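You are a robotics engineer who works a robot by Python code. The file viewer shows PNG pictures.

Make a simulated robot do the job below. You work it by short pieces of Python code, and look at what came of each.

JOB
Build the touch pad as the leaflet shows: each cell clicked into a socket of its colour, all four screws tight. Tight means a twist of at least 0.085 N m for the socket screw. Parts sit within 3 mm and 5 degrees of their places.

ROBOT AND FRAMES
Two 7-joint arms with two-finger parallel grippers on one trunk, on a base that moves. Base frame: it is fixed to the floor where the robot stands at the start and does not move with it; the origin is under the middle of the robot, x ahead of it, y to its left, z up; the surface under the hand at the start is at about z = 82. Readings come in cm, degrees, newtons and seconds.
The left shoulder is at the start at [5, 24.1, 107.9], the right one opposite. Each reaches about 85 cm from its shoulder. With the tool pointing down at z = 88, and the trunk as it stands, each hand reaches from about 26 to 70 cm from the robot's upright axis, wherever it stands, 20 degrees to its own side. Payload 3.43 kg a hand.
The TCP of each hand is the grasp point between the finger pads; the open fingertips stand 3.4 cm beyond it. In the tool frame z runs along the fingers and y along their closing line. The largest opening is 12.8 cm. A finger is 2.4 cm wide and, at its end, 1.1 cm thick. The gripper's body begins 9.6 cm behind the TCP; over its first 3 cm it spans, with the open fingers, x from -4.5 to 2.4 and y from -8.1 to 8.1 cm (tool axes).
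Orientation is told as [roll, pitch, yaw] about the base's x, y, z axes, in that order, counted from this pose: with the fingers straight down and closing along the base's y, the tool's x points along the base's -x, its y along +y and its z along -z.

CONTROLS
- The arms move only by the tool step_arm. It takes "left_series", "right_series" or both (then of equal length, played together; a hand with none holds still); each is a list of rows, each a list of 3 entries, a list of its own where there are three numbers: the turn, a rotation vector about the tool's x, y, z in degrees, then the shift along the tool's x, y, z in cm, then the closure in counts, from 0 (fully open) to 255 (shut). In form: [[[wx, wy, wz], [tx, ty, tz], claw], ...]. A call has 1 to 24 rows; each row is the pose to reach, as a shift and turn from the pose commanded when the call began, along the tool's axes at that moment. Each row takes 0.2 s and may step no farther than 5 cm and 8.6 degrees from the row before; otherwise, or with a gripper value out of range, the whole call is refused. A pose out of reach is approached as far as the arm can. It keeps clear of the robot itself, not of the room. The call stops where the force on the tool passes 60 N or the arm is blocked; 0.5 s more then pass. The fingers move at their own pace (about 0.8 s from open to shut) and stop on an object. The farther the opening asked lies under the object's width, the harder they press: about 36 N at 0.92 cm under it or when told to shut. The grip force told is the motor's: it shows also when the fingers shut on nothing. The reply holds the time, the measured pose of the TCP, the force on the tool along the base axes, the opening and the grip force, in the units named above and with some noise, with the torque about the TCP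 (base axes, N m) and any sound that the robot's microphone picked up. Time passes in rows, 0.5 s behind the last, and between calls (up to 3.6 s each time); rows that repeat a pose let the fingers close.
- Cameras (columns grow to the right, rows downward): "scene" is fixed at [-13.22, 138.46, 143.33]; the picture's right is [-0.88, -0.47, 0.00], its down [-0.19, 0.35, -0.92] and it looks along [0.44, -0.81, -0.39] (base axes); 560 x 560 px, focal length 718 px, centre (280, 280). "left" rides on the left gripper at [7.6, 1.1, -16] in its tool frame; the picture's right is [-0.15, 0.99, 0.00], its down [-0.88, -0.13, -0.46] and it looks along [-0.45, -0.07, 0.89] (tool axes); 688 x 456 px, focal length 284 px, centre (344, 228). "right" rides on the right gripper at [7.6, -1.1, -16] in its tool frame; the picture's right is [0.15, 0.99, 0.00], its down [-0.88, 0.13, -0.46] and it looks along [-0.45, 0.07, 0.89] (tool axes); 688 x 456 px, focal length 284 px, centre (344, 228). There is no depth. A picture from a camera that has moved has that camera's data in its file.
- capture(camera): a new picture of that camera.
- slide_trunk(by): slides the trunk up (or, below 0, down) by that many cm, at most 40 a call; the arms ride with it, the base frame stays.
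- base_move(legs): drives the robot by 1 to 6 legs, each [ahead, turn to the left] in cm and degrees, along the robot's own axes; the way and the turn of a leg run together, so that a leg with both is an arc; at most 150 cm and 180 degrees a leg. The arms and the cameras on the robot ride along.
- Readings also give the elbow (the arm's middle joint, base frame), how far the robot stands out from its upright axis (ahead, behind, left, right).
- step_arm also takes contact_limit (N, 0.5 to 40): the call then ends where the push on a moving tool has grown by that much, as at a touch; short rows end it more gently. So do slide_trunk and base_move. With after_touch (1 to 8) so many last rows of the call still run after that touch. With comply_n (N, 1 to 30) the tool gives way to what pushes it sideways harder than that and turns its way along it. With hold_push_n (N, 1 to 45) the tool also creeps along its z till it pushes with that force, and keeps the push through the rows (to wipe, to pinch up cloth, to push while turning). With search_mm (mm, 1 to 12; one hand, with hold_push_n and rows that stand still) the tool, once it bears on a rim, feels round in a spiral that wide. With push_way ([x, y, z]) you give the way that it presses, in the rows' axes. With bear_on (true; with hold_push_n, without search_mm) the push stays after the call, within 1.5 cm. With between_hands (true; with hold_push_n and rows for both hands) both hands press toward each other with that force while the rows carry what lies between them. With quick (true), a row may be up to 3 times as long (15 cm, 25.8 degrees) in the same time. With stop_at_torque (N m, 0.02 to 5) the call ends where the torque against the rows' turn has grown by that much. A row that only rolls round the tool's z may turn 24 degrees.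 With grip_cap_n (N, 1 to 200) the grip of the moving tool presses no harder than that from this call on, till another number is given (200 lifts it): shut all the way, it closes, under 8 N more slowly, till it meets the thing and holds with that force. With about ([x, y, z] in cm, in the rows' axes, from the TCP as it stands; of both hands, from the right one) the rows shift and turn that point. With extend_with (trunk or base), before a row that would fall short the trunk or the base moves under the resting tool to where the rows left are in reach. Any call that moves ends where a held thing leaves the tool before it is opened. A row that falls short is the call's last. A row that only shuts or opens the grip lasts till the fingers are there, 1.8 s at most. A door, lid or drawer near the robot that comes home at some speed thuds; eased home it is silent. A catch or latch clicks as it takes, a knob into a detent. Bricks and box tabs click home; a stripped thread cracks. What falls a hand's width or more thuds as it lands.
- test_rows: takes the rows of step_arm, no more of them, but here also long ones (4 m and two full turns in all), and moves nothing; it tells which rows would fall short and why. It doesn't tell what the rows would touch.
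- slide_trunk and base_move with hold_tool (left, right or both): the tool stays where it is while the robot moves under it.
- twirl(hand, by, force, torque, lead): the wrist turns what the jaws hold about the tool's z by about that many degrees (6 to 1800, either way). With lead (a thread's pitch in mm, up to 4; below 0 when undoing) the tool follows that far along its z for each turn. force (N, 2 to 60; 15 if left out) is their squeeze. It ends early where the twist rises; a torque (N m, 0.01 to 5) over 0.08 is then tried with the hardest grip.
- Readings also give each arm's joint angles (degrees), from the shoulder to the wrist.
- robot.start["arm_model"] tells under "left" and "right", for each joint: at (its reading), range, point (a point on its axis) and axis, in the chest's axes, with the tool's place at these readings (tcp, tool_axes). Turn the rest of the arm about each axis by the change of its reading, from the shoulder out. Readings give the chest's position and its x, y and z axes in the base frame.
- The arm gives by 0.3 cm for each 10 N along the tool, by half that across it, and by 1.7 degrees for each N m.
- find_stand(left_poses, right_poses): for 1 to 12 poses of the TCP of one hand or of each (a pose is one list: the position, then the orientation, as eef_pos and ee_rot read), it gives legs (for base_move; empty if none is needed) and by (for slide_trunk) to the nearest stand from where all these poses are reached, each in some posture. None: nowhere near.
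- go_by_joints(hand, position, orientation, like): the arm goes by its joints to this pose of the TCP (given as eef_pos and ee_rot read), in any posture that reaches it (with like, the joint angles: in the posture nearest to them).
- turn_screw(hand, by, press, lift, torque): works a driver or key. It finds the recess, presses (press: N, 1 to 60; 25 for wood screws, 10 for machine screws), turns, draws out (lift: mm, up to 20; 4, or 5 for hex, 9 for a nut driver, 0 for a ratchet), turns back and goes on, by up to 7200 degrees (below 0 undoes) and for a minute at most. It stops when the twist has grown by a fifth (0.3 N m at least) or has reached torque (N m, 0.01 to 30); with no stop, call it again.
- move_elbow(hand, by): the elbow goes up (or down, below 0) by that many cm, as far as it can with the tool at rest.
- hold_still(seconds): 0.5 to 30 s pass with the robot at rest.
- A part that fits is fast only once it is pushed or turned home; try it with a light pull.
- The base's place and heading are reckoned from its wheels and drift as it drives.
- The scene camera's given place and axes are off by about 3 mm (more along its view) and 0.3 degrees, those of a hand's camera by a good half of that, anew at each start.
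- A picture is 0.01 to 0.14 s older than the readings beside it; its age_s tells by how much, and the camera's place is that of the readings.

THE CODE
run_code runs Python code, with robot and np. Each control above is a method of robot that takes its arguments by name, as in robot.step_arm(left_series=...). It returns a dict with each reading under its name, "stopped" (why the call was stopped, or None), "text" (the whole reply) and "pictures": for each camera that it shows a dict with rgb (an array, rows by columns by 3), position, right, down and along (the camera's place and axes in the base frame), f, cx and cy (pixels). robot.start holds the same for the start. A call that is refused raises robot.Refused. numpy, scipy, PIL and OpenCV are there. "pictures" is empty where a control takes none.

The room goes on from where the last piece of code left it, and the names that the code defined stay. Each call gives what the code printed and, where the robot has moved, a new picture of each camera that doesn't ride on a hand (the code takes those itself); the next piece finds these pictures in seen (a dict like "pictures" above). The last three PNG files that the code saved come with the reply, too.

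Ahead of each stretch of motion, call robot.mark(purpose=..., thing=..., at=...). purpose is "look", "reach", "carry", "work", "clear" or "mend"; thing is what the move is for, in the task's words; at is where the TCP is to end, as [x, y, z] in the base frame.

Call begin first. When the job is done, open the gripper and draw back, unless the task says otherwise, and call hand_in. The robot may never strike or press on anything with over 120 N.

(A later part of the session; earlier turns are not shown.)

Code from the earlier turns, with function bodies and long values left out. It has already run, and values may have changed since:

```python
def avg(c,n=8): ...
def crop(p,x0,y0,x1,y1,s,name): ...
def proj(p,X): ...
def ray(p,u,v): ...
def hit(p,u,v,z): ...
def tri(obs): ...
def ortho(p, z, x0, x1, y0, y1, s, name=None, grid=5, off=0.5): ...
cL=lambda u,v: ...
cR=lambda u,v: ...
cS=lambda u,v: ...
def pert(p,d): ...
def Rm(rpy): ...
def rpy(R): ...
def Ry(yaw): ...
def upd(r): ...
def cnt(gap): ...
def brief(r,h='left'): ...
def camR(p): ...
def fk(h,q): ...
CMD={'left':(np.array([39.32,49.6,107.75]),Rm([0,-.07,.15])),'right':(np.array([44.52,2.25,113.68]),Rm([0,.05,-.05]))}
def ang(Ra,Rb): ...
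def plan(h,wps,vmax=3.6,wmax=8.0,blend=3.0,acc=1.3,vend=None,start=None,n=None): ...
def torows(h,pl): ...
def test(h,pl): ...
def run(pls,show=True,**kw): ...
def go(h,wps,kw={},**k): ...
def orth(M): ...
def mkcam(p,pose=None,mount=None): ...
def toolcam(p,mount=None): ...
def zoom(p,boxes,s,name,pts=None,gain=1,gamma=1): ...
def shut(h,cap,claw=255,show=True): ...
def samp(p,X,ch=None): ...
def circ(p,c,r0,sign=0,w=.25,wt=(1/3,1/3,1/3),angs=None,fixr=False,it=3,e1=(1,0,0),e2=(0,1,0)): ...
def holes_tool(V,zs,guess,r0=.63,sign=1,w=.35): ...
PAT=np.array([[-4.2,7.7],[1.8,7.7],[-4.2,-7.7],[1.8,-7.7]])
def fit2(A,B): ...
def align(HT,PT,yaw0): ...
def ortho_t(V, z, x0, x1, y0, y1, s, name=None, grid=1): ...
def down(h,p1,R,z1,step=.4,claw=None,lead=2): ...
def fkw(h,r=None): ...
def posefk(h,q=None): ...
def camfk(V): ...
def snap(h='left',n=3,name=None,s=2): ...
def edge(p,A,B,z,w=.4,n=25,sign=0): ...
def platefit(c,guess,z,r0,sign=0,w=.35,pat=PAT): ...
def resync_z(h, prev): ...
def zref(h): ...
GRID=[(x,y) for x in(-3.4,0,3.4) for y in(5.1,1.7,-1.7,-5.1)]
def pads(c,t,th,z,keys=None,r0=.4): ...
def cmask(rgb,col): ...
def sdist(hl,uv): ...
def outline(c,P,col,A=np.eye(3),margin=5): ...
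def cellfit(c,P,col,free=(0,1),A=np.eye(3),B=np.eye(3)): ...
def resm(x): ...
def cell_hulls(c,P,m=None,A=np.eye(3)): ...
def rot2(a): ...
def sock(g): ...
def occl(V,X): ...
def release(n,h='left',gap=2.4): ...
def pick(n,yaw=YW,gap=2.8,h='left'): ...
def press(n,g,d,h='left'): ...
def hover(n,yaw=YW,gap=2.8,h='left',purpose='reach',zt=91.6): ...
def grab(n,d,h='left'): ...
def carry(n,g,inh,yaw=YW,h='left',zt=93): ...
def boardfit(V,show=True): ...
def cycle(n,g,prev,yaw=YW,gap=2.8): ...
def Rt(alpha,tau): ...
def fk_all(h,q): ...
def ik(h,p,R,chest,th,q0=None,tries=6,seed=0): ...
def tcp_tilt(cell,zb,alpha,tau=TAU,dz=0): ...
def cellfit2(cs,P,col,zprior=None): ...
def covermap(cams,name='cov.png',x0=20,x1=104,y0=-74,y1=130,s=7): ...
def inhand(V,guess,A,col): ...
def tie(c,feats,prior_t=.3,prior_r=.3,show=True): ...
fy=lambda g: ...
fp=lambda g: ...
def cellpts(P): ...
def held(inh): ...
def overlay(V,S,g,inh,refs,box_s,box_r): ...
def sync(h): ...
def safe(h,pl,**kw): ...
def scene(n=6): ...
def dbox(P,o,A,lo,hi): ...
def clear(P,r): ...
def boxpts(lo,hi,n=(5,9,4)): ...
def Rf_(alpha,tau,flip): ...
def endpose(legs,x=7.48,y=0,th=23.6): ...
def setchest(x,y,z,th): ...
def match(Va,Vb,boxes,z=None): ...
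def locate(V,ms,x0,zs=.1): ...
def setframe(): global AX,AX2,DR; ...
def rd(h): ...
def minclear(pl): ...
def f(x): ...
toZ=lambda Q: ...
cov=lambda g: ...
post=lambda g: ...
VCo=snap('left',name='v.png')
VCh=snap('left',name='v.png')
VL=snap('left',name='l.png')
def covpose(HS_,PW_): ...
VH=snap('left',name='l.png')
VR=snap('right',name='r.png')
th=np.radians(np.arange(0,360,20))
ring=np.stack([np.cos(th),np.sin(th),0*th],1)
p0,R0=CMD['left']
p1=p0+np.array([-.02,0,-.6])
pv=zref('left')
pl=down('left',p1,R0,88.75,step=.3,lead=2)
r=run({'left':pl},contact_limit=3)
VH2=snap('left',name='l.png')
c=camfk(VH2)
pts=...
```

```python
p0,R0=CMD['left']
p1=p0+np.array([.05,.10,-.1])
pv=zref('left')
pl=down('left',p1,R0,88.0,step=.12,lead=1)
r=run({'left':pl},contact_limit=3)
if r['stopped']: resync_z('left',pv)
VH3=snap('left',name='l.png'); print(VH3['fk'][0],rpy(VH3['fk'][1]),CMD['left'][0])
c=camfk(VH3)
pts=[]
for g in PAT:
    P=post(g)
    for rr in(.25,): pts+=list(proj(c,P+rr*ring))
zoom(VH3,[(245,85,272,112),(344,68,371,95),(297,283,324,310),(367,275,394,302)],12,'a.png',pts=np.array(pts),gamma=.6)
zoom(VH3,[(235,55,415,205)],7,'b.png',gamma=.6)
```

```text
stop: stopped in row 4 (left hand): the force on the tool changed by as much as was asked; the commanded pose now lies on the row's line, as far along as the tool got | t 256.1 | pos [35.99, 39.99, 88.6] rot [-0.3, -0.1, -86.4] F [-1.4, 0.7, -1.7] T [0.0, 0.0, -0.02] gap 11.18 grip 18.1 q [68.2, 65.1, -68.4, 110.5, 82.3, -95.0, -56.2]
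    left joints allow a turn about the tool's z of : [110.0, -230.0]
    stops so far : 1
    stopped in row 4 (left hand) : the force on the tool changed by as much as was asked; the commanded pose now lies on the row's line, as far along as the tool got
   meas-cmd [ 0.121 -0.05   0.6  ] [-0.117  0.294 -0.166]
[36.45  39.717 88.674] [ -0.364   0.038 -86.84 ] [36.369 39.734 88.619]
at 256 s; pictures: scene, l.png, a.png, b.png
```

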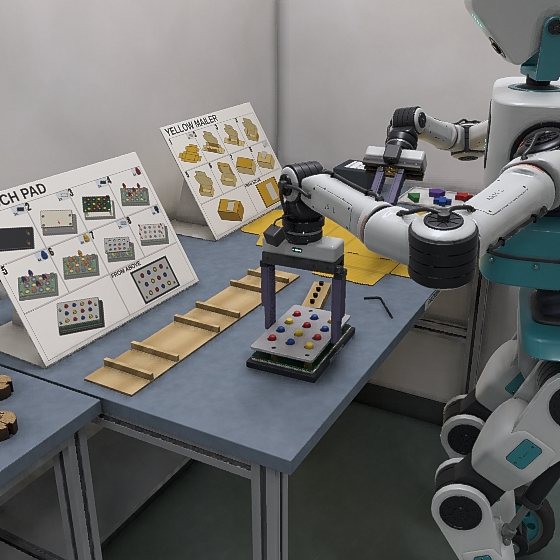

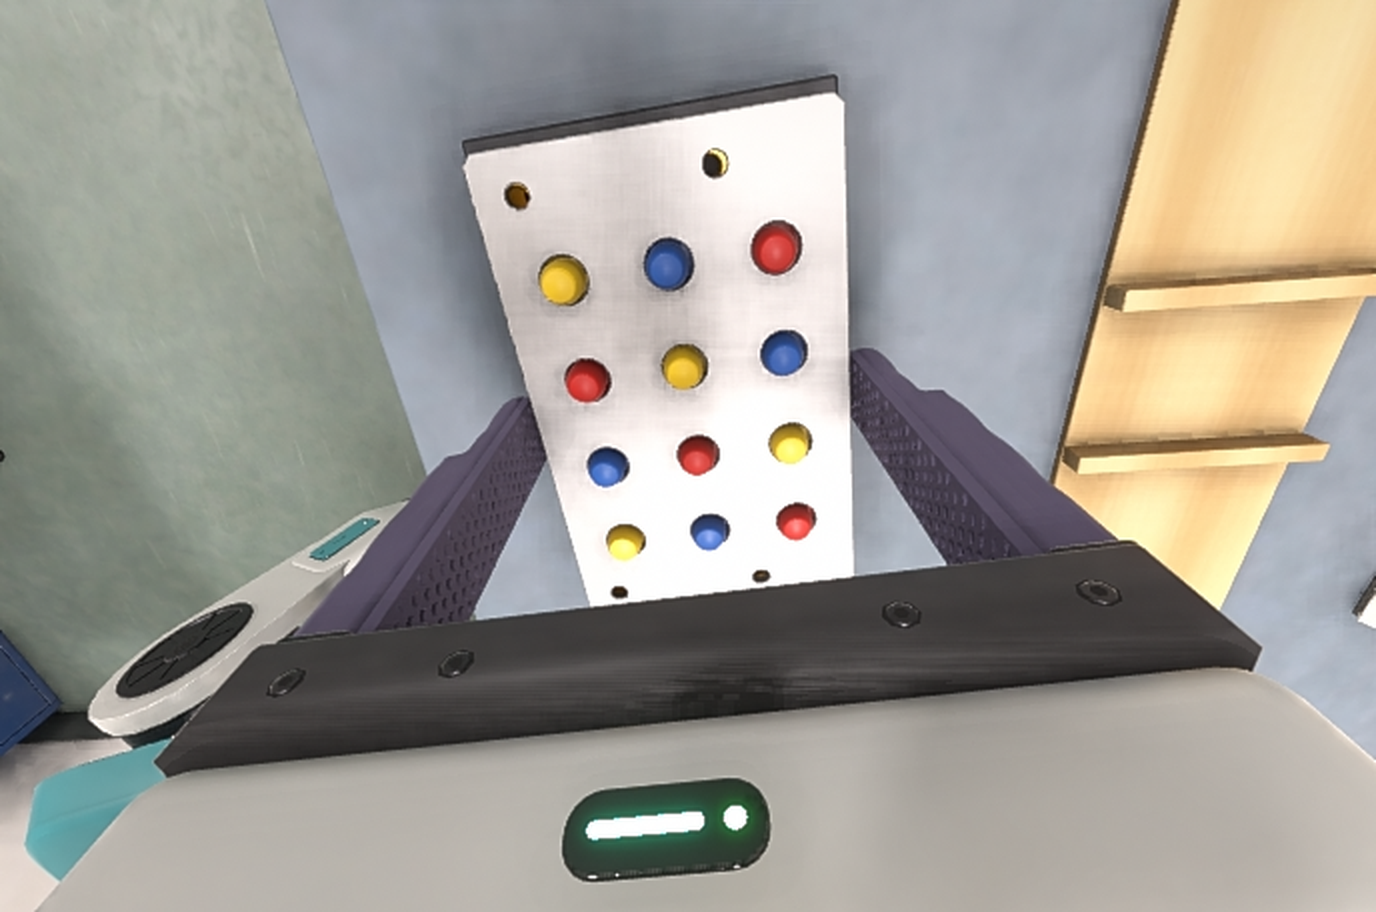

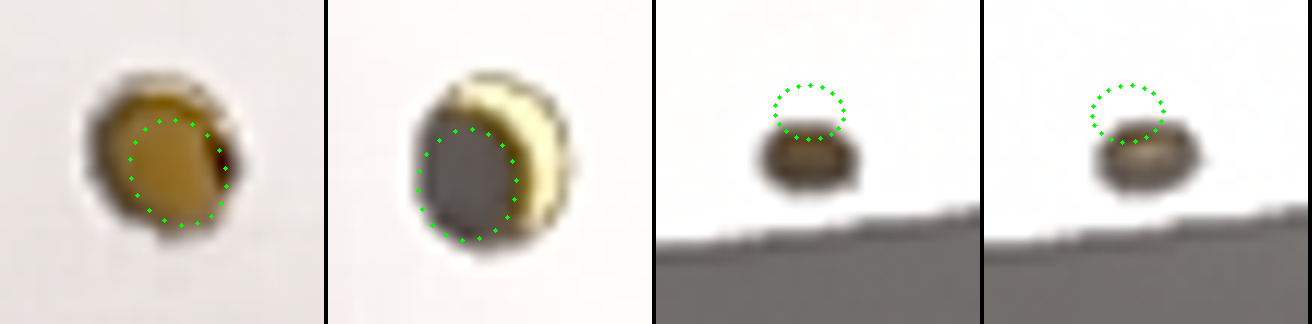

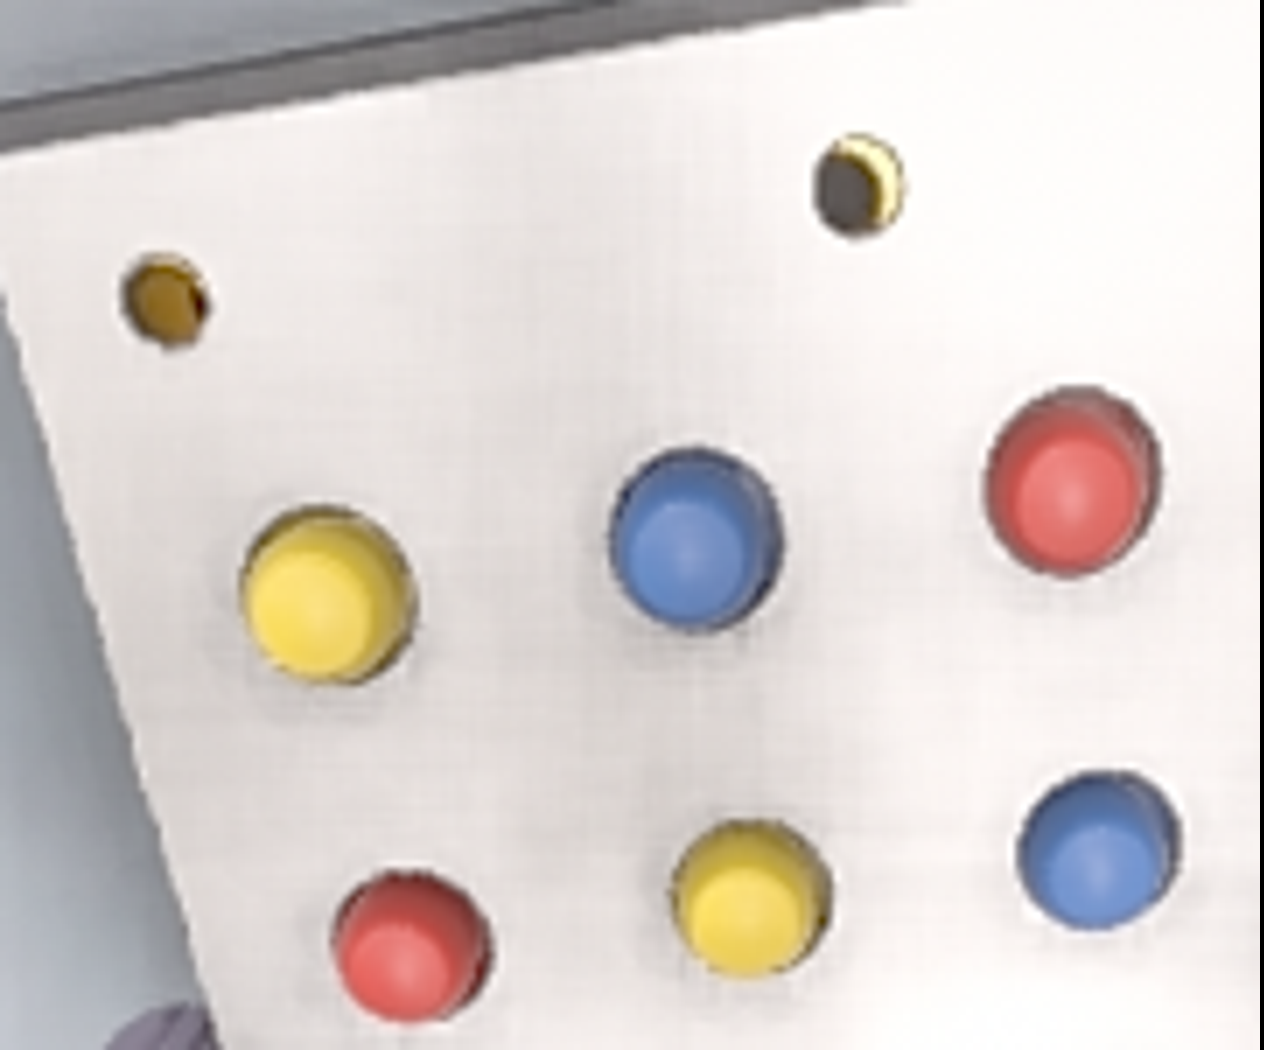

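```python
p0,R0=CMD['left']
p1=p0+np.array([-.045,-.045,-.06])
pv=zref('left')
pl=down('left',p1,R0,88.1,step=.08,lead=1)
r=run({'left':pl},contact_limit=4)
if r['stopped']: resync_z('left',pv)
def covlook():
    V=snap('left',name='l.png'); print(V['fk'][0],rpy(V['fk'][1]),CMD['left'][0])
    c=camfk(V); pts=[]
    for g in PAT:
        pts+=list(proj(c,post(g)+.3*ring))
    zoom(V,[(245,85,272,112),(344,68,371,95),(297,283,324,310),(367,275,394,302)],12,'a.png',pts=np.array(pts),gamma=.6)
    zoom(V,[(235,55,415,205)],7,'b.png',gamma=.6)
    return V
VH4=covlook()
```

```text
stop: stopped in row 4 (left hand): the force on the tool changed by as much as was asked; the commanded pose now lies on the row's line, as far along as the tool got | t 257.3 | pos [36.03, 40.07, 88.51] rot [-0.3, -0.1, -86.4] F [0.2, 1.1, -2.1] T [0.06, 0.02, 0.04] gap 11.18 grip 17.8 q [68.2, 65.2, -68.4, 110.7, 82.3, -94.9, -56.1]
    left joints allow a turn about the tool's z of : [110.0, -230.0]
    stops so far : 1
    stopped in row 4 (left hand) : the force on the tool changed by as much as was asked; the commanded pose now lies on the row's line, as far along as the tool got
   meas-cmd [0.206 0.075 0.41 ] [-0.117  0.294 -0.166]
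[36.421 39.676 88.694] [ -0.255   0.018 -86.845] [36.324 39.689 88.639]
at 257 s; pictures: scene, l.png, a.png, b.png
```

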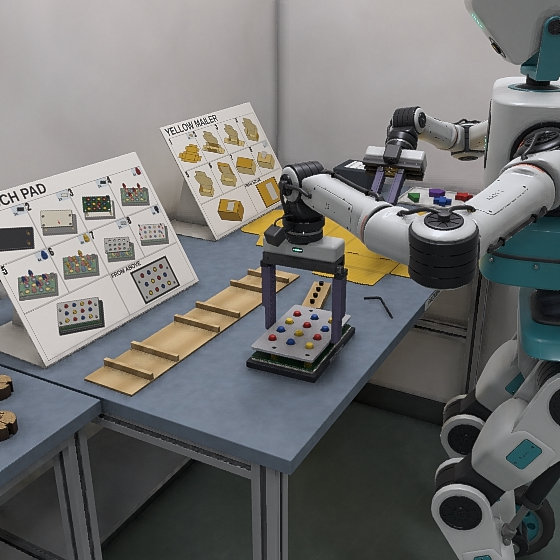

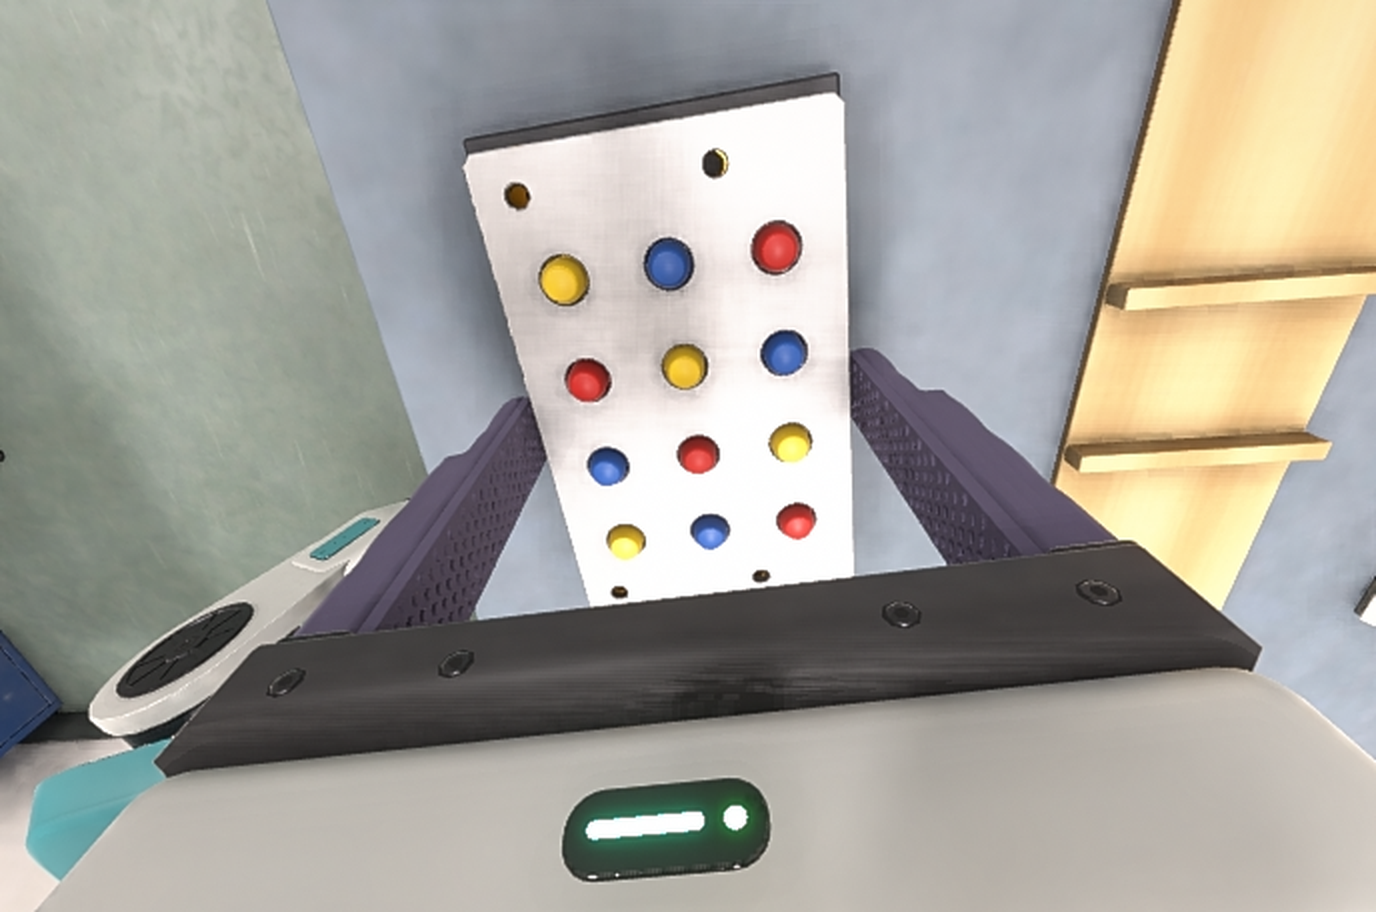

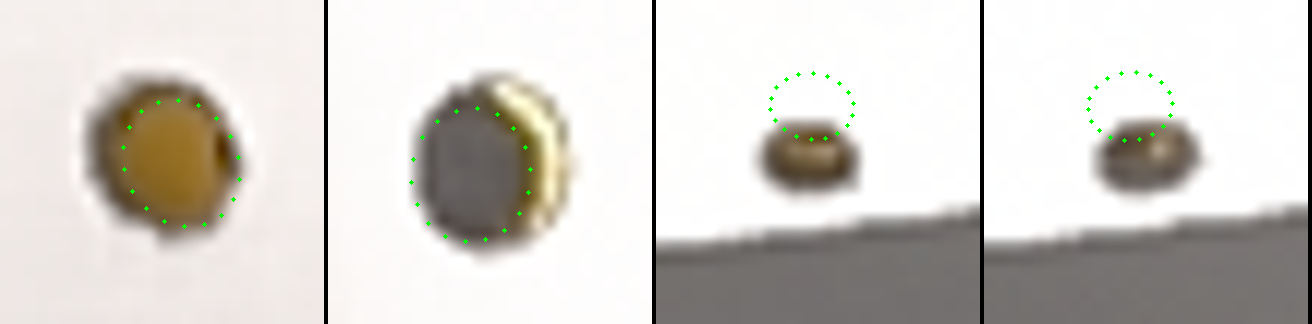

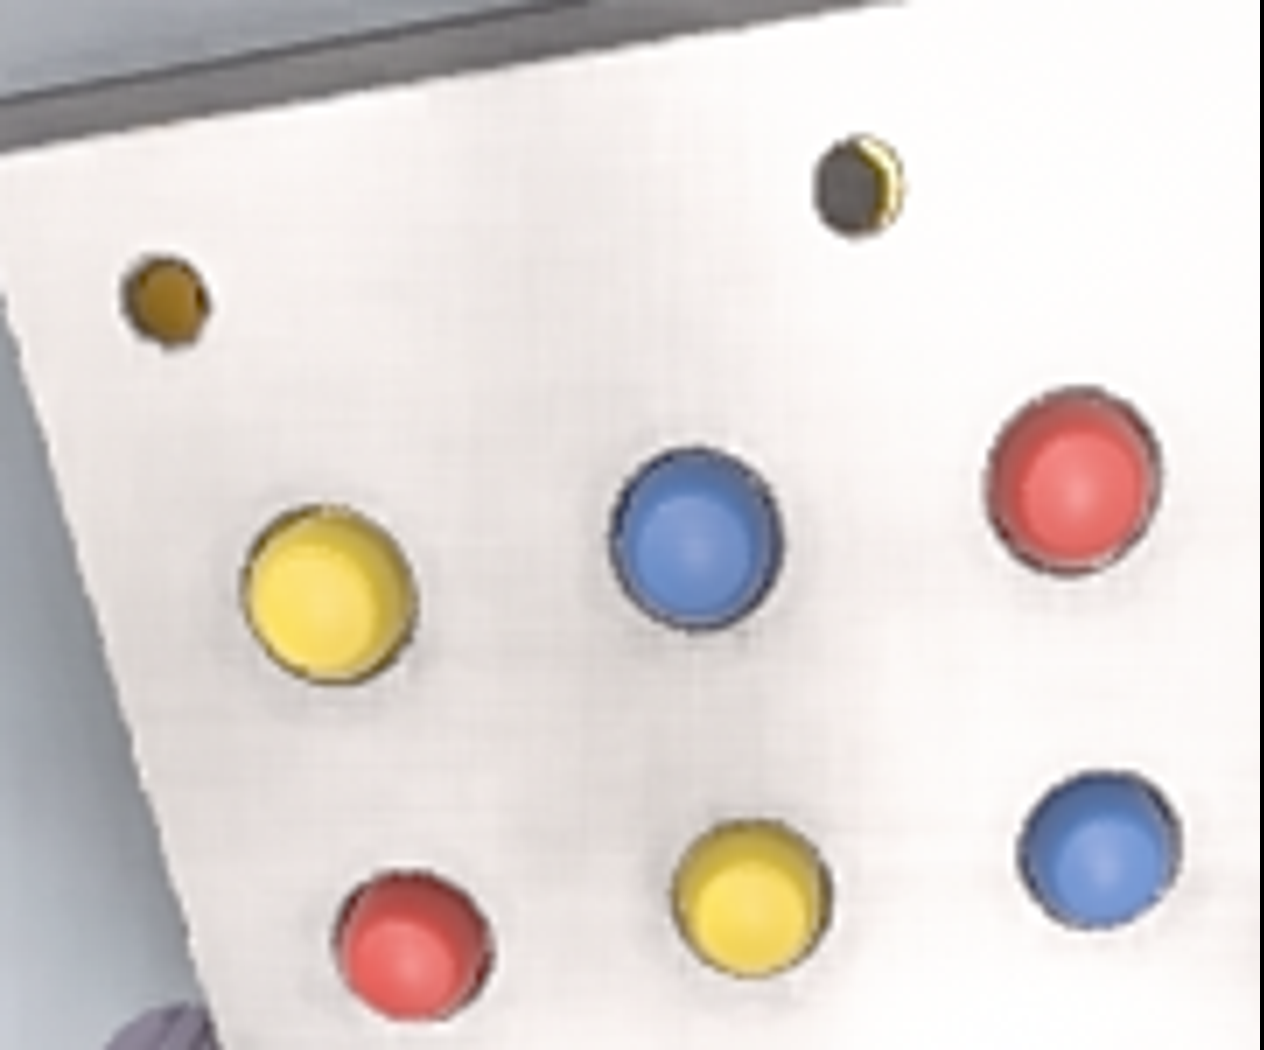

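```python
p0,R0=CMD['left']
p1=p0+np.array([-.06,-.01,0])
pv=zref('left')
pl=[(p1,R0,255)]+[(p1+np.array([0,0,-.07*(i+1)]),R0,255) for i in range(8)]
r=run({'left':pl},contact_limit=7)
if r['stopped']: resync_z('left',pv)
VH5=covlook()
```

```text
stop: stopped in row 9 (left hand): the force on the tool changed by as much as was asked; the commanded pose now lies on the row's line, as far along as the tool got | t 259.6 | pos [35.96, 39.95, 88.61] rot [-0.2, -0.1, -86.4] F [-1.4, 0.4, 0.4] T [0.02, 0.0, 0.04] gap 11.18 grip 17.8 q [68.0, 65.4, -68.3, 111.0, 82.3, -94.8, -56.0]
    left joints allow a turn about the tool's z of : [110.0, -230.0]
    stops so far : 1
    stopped in row 9 (left hand) : the force on the tool changed by as much as was asked; the commanded pose now lies on the row's line, as far along as the tool got
   meas-cmd [ 0.195 -0.034  0.531] [-0.111  0.194 -0.166]
[36.294 39.642 88.651] [ -0.239  -0.023 -86.839] [36.264 39.679 88.595]
at 260 s; pictures: scene, l.png, a.png, b.png
```

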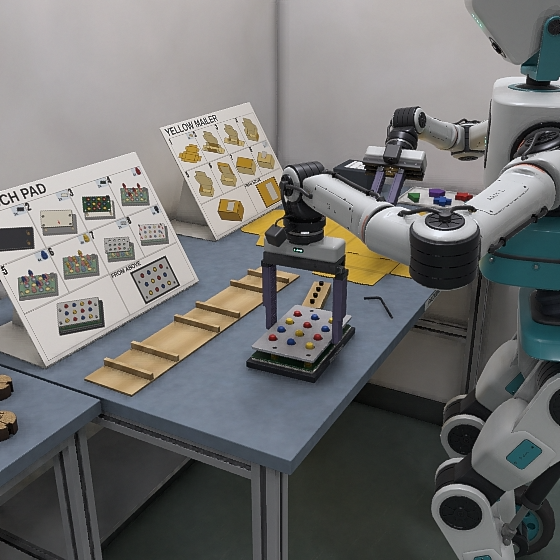

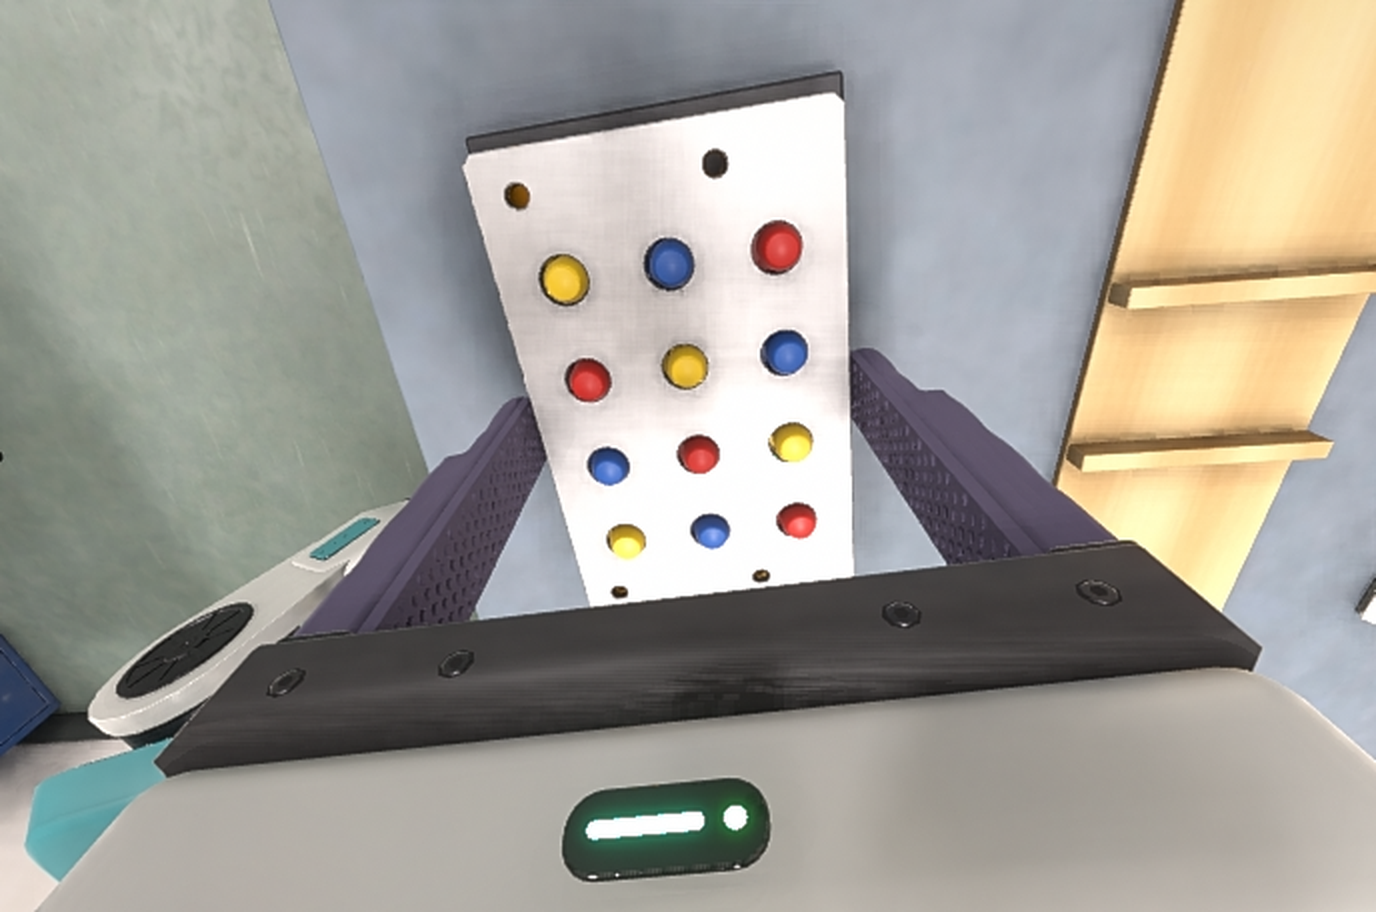

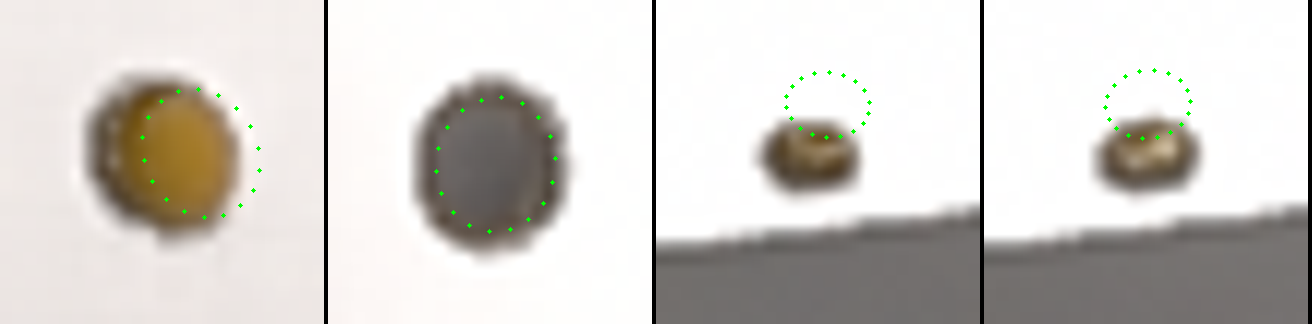

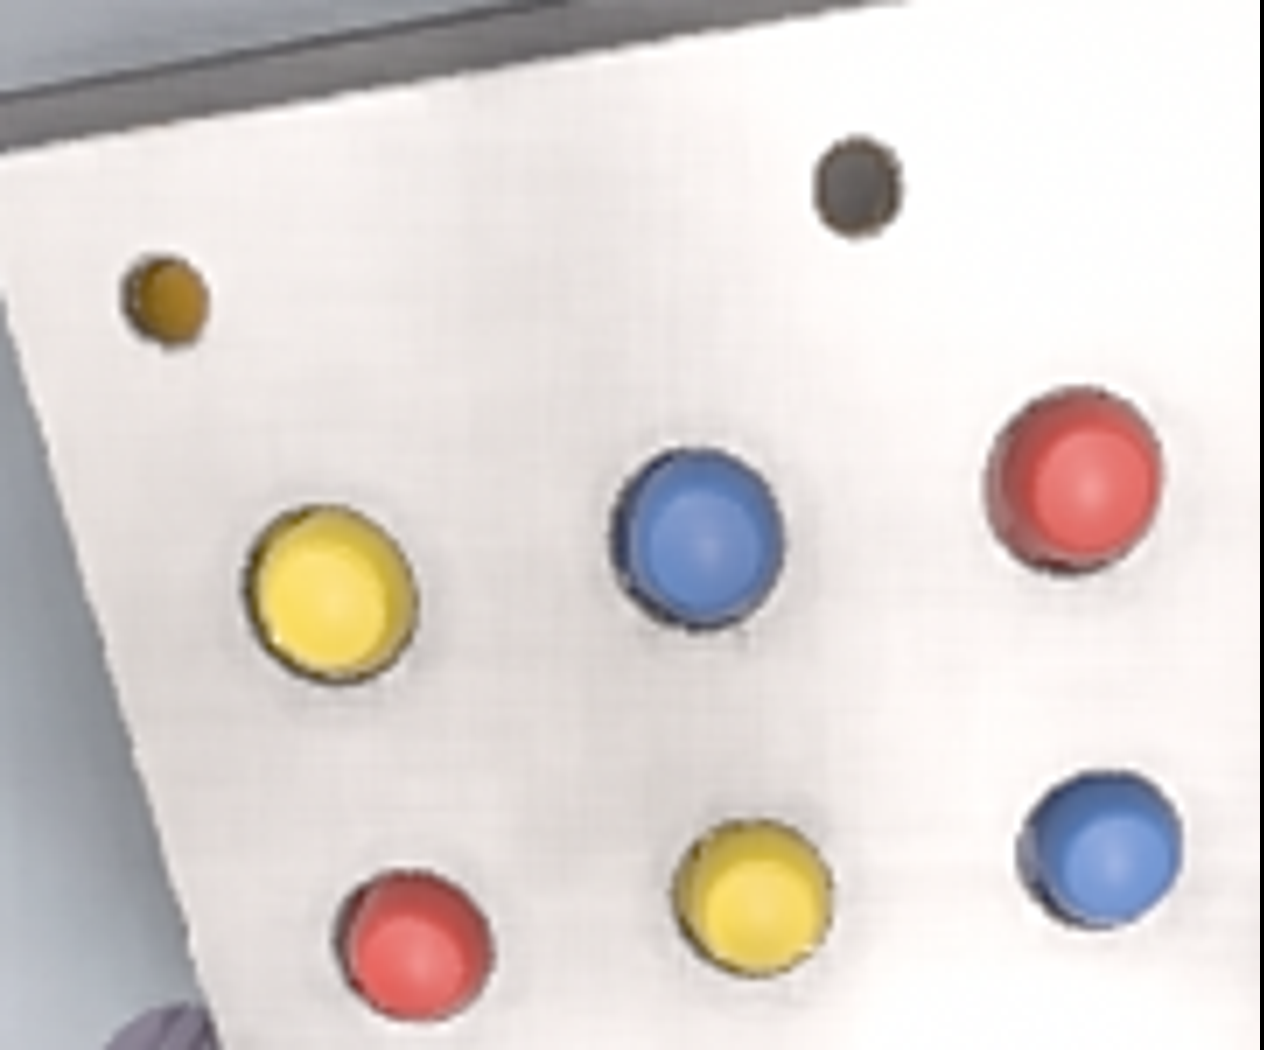

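```python
S0=np.array([(41.7,25.25,84.45),(42.5,22.3,84.45),(43.2,19.4,84.45),(44.0,16.5,84.45)])
tiles=[]
for V in [VL,VCo,VCh,VR]:
    c=camfk(V); uv=proj(c,S0); print(V['h'],c['position'],uv.round(1).tolist())
c=camfk(VL); uv=proj(c,S0)
zoom(VL,[(int(u)-18,int(v)-18,int(u)+18,int(v)+18) for u,v in uv[:4]],9,'a.png',pts=uv,gamma=.5)
c=camfk(VR); uv=proj(c,S0)
zoom(VR,[(262,112,332,192)],12,'b.png',pts=uv,gamma=.5)
S=scene(); uv=proj(S,S0); print(uv)
zoom(S,[(240,265,375,390)],9,'c.png',pts=uv,gamma=.7)
```

```text
left [ 58.039  26.836 102.664] [[98.9, 159.9], [133.4, 200.2], [162.2, 235.3], [188.9, 266.3]]
left [ 58.327  26.687 106.353] [[133.8, 148.9], [161.6, 183.9], [185.2, 214.8], [207.5, 242.6]]
left [ 58.039  26.836 102.664] [[98.9, 159.9], [133.4, 200.2], [162.2, 235.3], [188.9, 266.3]]
right [ 39.992 -15.823 101.171] [[305.7, 176.5], [300.4, 167.6], [295.1, 157.6], [288.0, 145.8]]
[[312.437 301.333]
 [315.407 294.932]
 [318.605 288.959]
 [321.246 283.108]]
at 260 s; pictures: a.png, b.png, c.png
```

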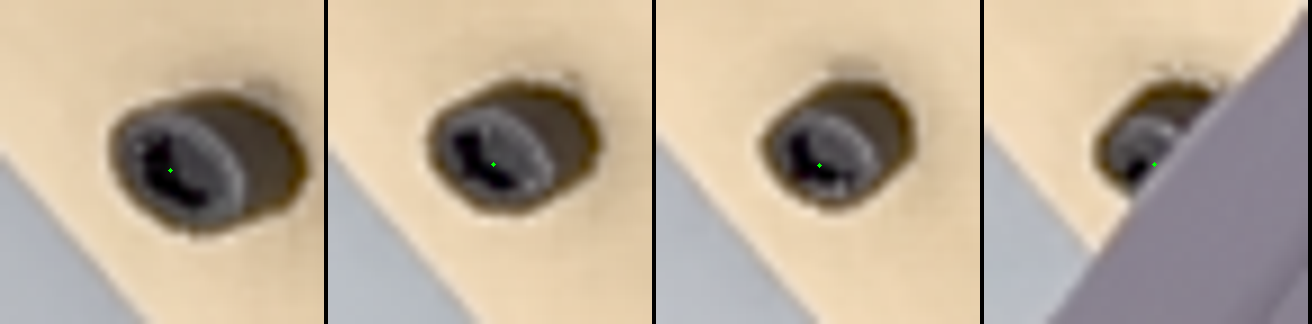

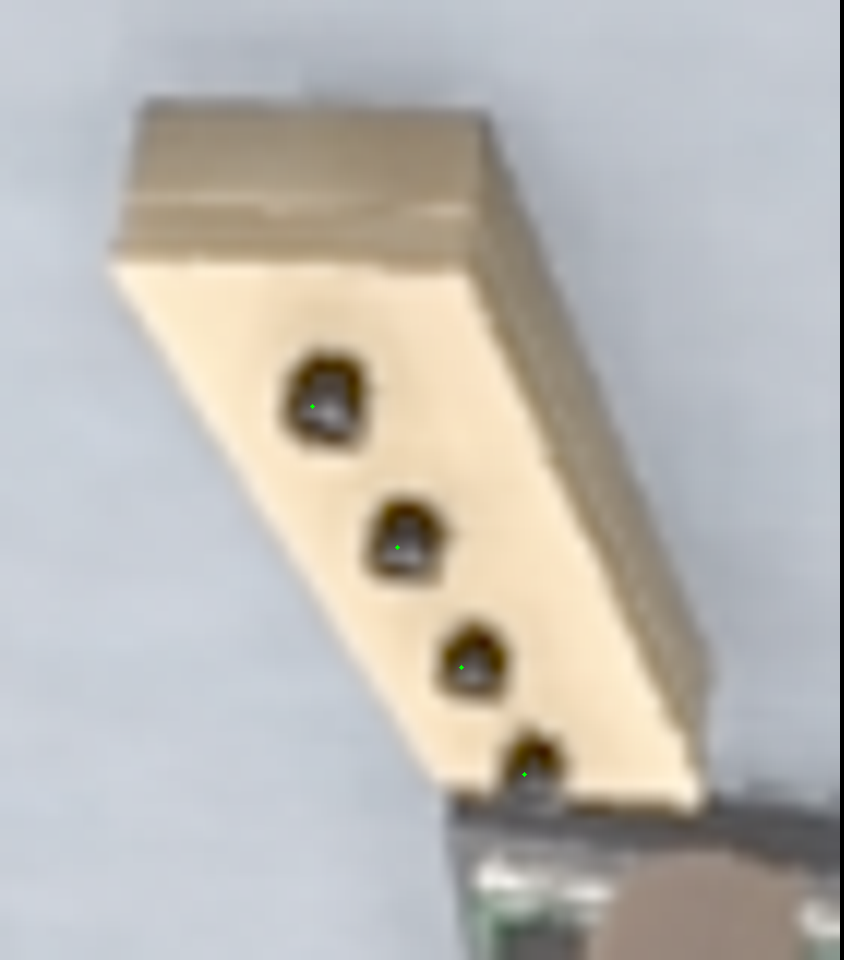

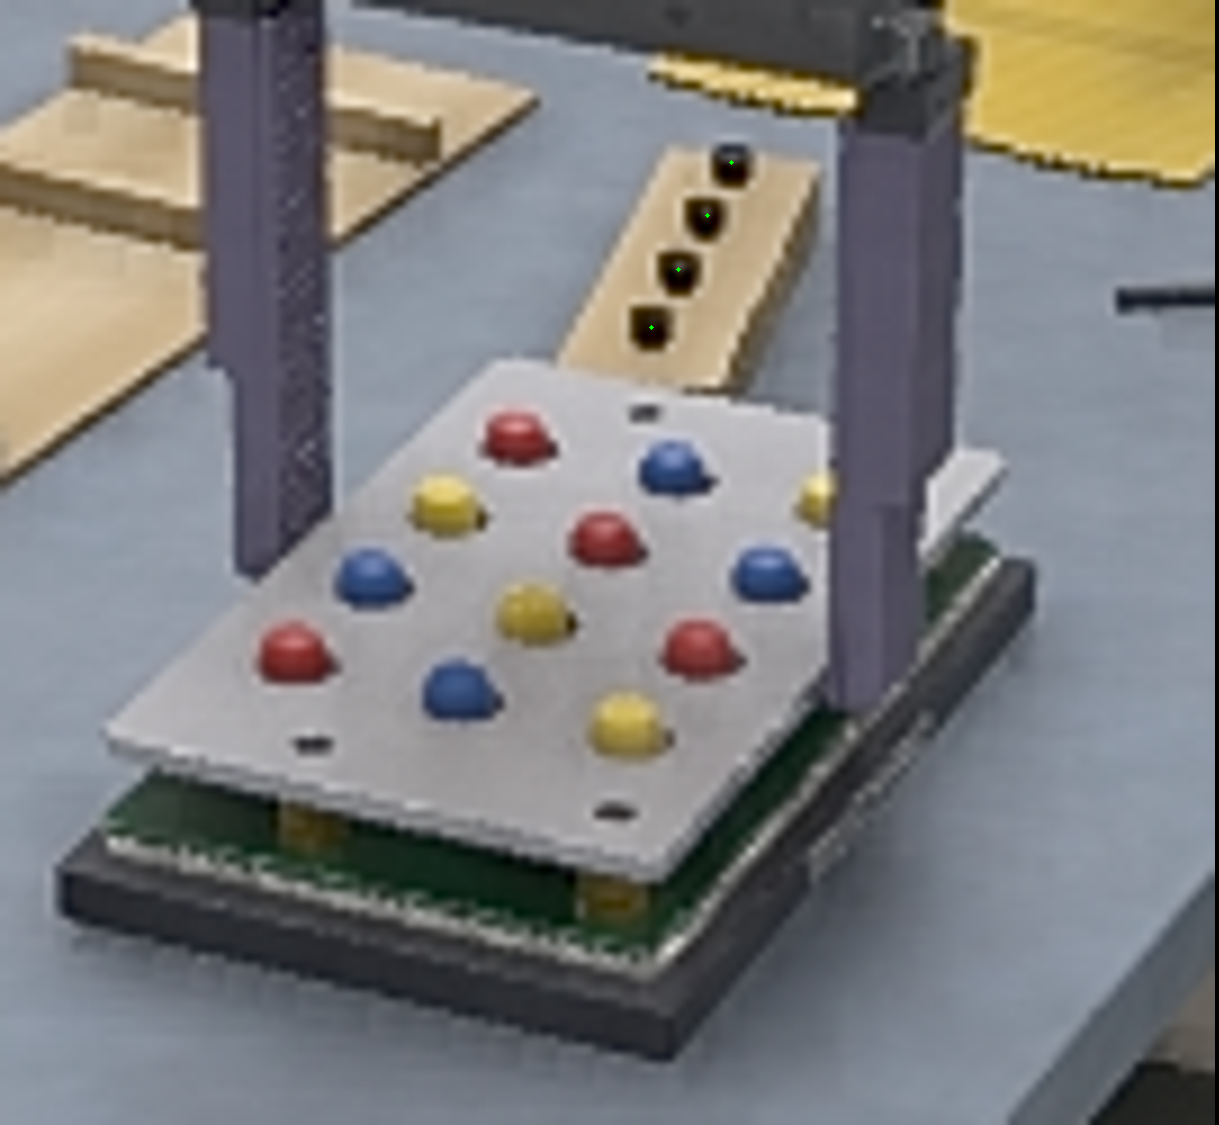

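```python
p0,R0=CMD['left']
robot.mark(purpose='clear',thing='cover',at=[float(p0[0]),float(p0[1]),92.0])
r=run({'left':[(p0,R0,0)]},grip_cap_n=200)
VCv=snap('left')
YS=-42
robot.mark(purpose='reach',thing='socket screw',at=[41.7,25.25,87.4])
ph=np.array([41.7,25.25,89.2])
pl=plan('left',[((p0[0],p0[1],92.2),R0,0),((ph[0],ph[1],92.6),Ry(YS),cnt(2.2)),(ph,Ry(YS),cnt(2.2))],vmax=3.0,blend=1.8,acc=1.0,vend=.5)
print(len(pl),[(p.round(1).tolist(),c) for p,R,c in pl])
r=safe('left',pl)
VS1=snap('left',name='l.png'); VR=snap('right',name='r.png'); print(VS1['fk'][0],rpy(VS1['fk'][1]))
zoom(VCv,[(245,85,272,112),(344,68,371,95),(297,283,324,310),(367,275,394,302)],12,'a.png',gamma=.6)
```

```text
stop: None | t 260.3 | pos [35.72, 39.86, 88.58] rot [-0.2, -0.1, -86.4] F [-0.5, -1.1, 0.2] T [0.0, 0.01, -0.04] gap 12.76 grip 0.1 q [67.9, 65.7, -68.2, 111.3, 82.3, -94.7, -56.0]
    left_mean force : [0.11, -0.47, -0.21]
    right_mean force : [0.17, -0.26, -0.17]
    left joints allow a turn about the tool's z of : [110.0, -230.0]
    stops so far : 1
   meas-cmd [-0.046 -0.122 -0.015] [-0.111  0.194 -0.166]
12 [([36.3, 39.7, 89.2], 0), ([36.3, 39.7, 90.8], 0), ([36.7, 38.4, 92.2], 211), ([37.7, 35.9, 92.3], 211), ([38.7, 33.3, 92.4], 211), ([39.6, 30.7, 92.4], 211), ([40.5, 28.3, 92.5], 211), ([41.3, 26.4, 92.5], 211), ([41.6, 25.4, 91.7], 211), ([41.7, 25.2, 90.4], 211), ([41.7, 25.2, 89.5], 211), ([41.7, 25.2, 89.2], 211)]
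stop: None | t 263.1 | pos [41.31, 25.44, 89.22] rot [-0.1, -0.1, -41.4] F [0.1, 0.1, -0.4] T [-0.03, 0.01, -0.03] gap 2.28 grip 0.1 q [73.4, 40.6, -73.4, 107.0, 79.6, -98.8, 9.2]
    left joints allow a turn about the tool's z of : [180.0, -160.0]
    stops so far : 1
   meas-cmd [-0.012 -0.16   0.02 ] [-0.141 -0.008  0.12 ]
[41.67  25.143 89.044] [ -0.084  -0.094 -41.83 ]
at 263 s; pictures: scene, l.png, r.png, a.png
```

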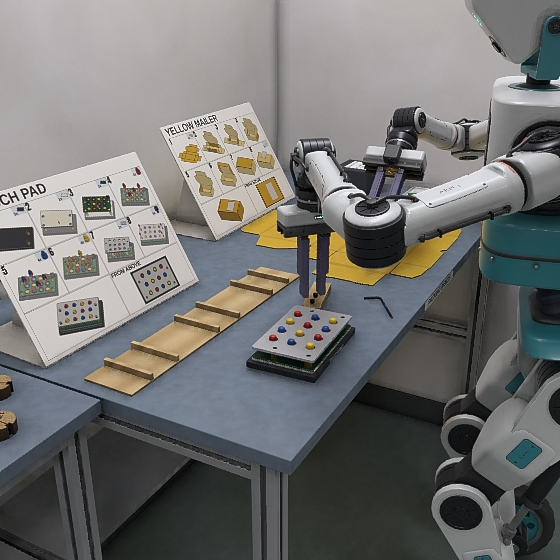

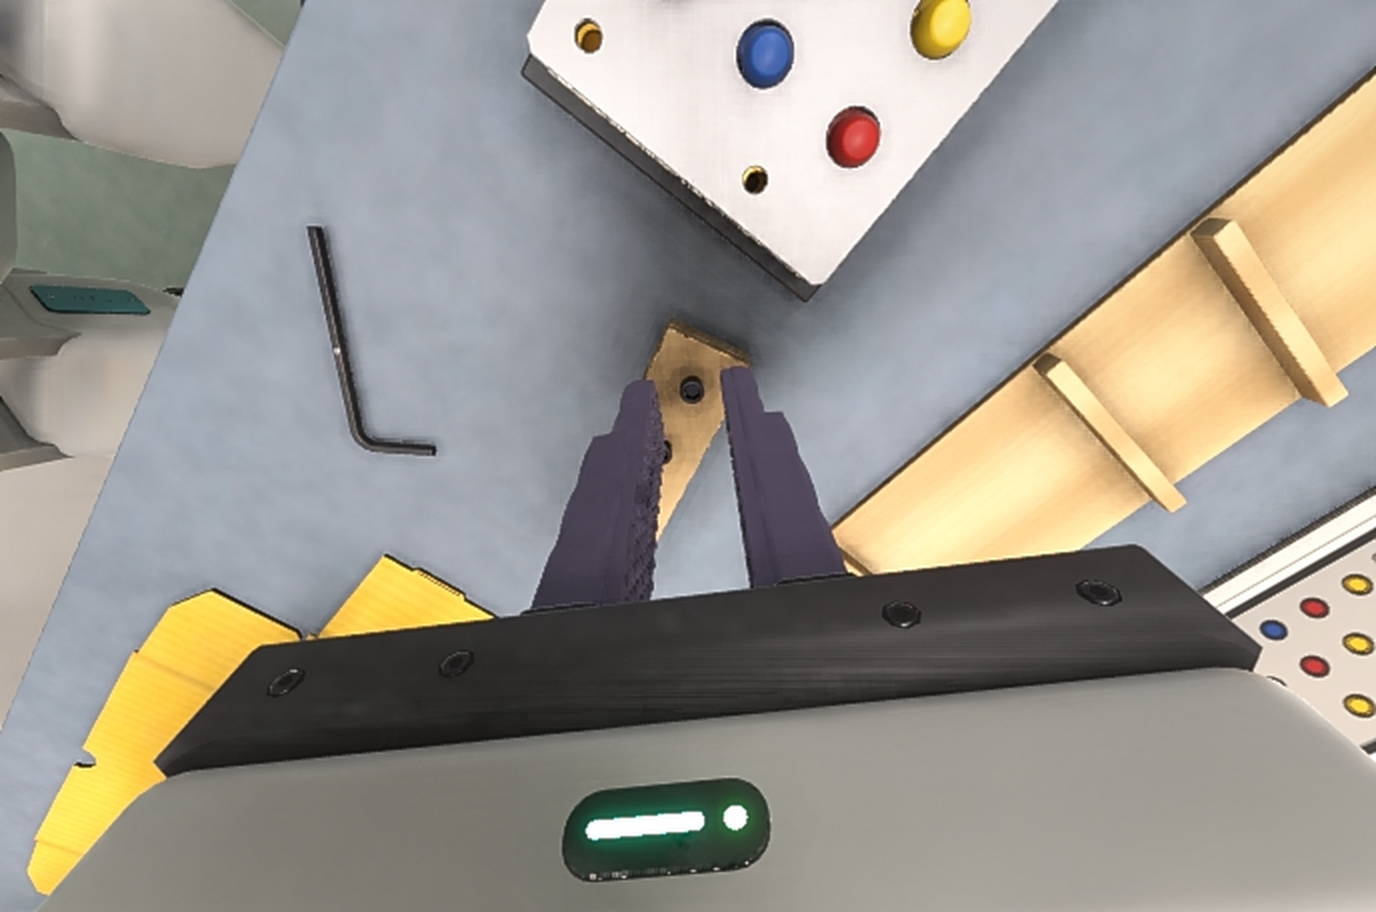

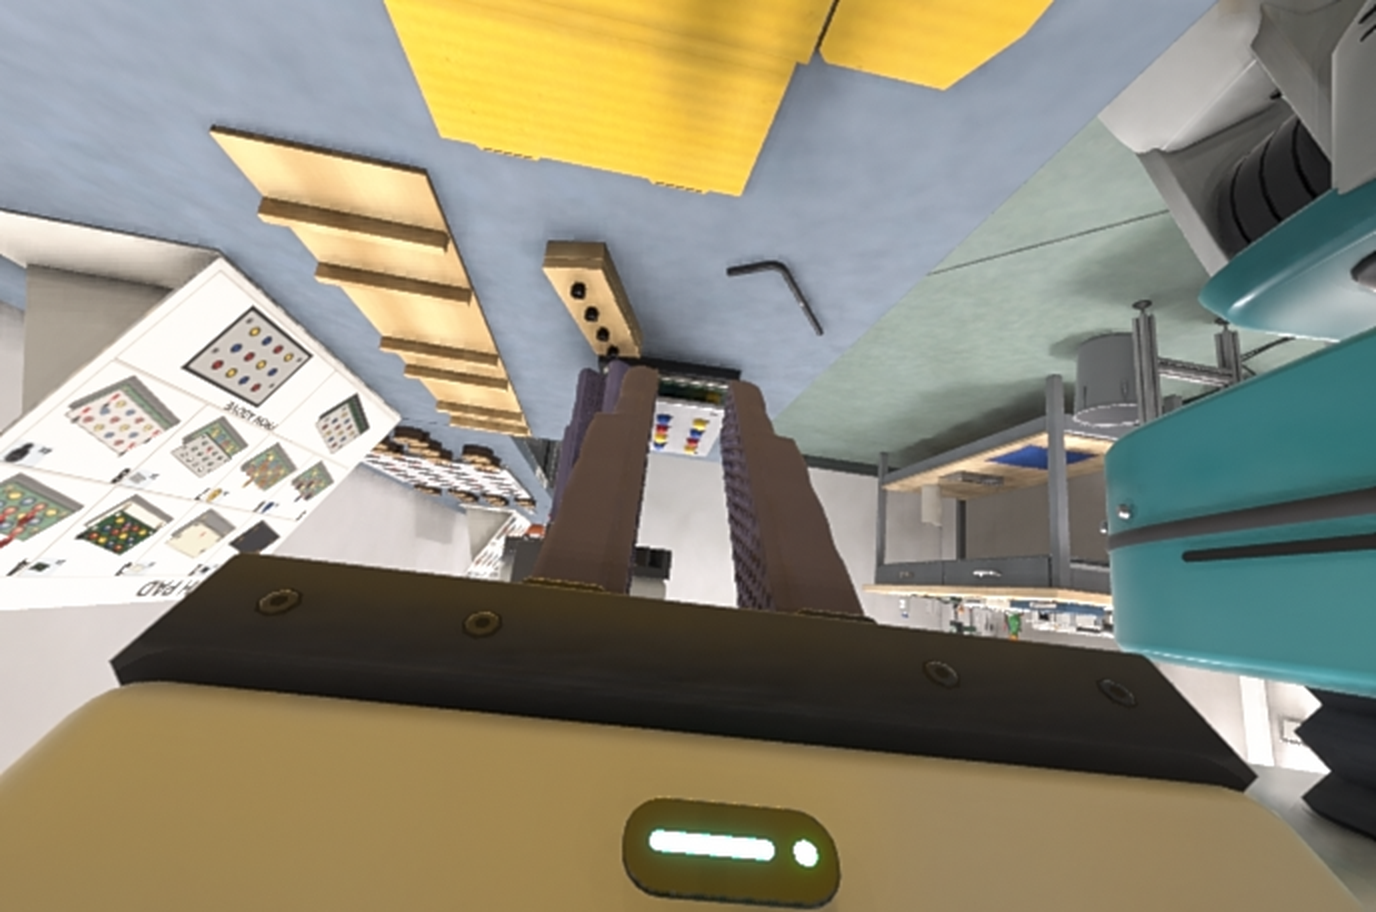

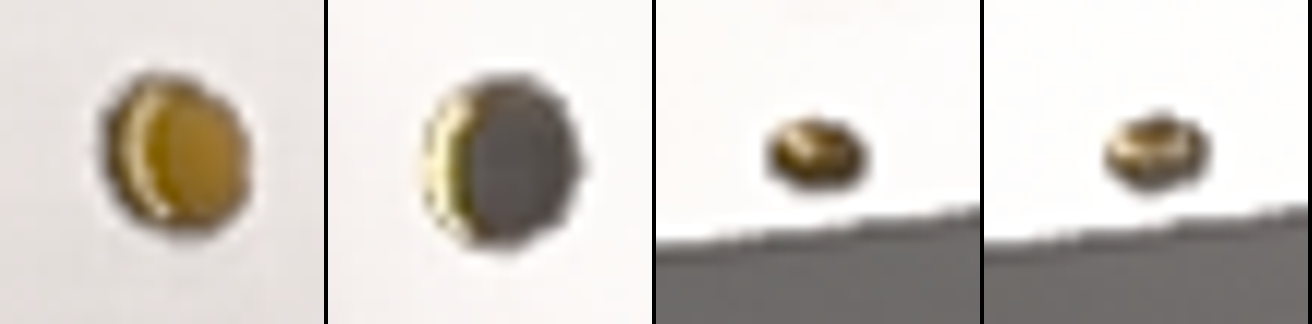

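```python
c=camfk(VS1)
zoom(VS1,[(325,172,367,214),(278,2,312,36),(361,73,395,107)],11,'a.png',gamma=.55)
for z in(84.3,84.45,84.6):
    print(z,circ(c,(41.65,25.2,z),.42,sign=1,w=.2,angs=np.arange(-42-70,-42+71,8)), circ(c,(41.65,25.2,z-.5),.42,sign=1,w=.2,angs=np.arange(138-70,138+71,8)))
for g in PAT[2:]:
    P=post(g).copy(); P[2]=85.9
    print(P,circ(c,P,.37,sign=1,w=.15))
ortho(c,83.95,38.5,45.5,21,28.5,130,'b.png',1)
```

```text
84.3 (array([41.742, 25.075, 84.3  ]), np.float64(0.471362218335759), np.float64(0.003228613827876453)) (array([41.693, 25.119, 83.8  ]), np.float64(0.4511398016395359), np.float64(0.005653295659380053))
84.45 (array([41.705, 25.118, 84.45 ]), np.float64(0.4676189064552201), np.float64(0.0026874993885121767)) (array([41.66 , 25.152, 83.95 ]), np.float64(0.4554633894130506), np.float64(0.005078529166379742))
84.6 (array([41.669, 25.161, 84.6  ]), np.float64(0.46376476763058094), np.float64(0.002818224139227249)) (array([41.622, 25.198, 84.1  ]), np.float64(0.44830209616364947), np.float64(0.005444078784198614))
[32.553 31.664 85.9  ] (array([32.472, 31.717, 85.9  ]), np.float64(0.3879430575299957), np.float64(0.009156483757616213))
[38.544 31.989 85.9  ] (array([38.494, 32.002, 85.9  ]), np.float64(0.32543052599417854), np.float64(0.01975168145711262))
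at 263 s; pictures: a.png, b.png
```

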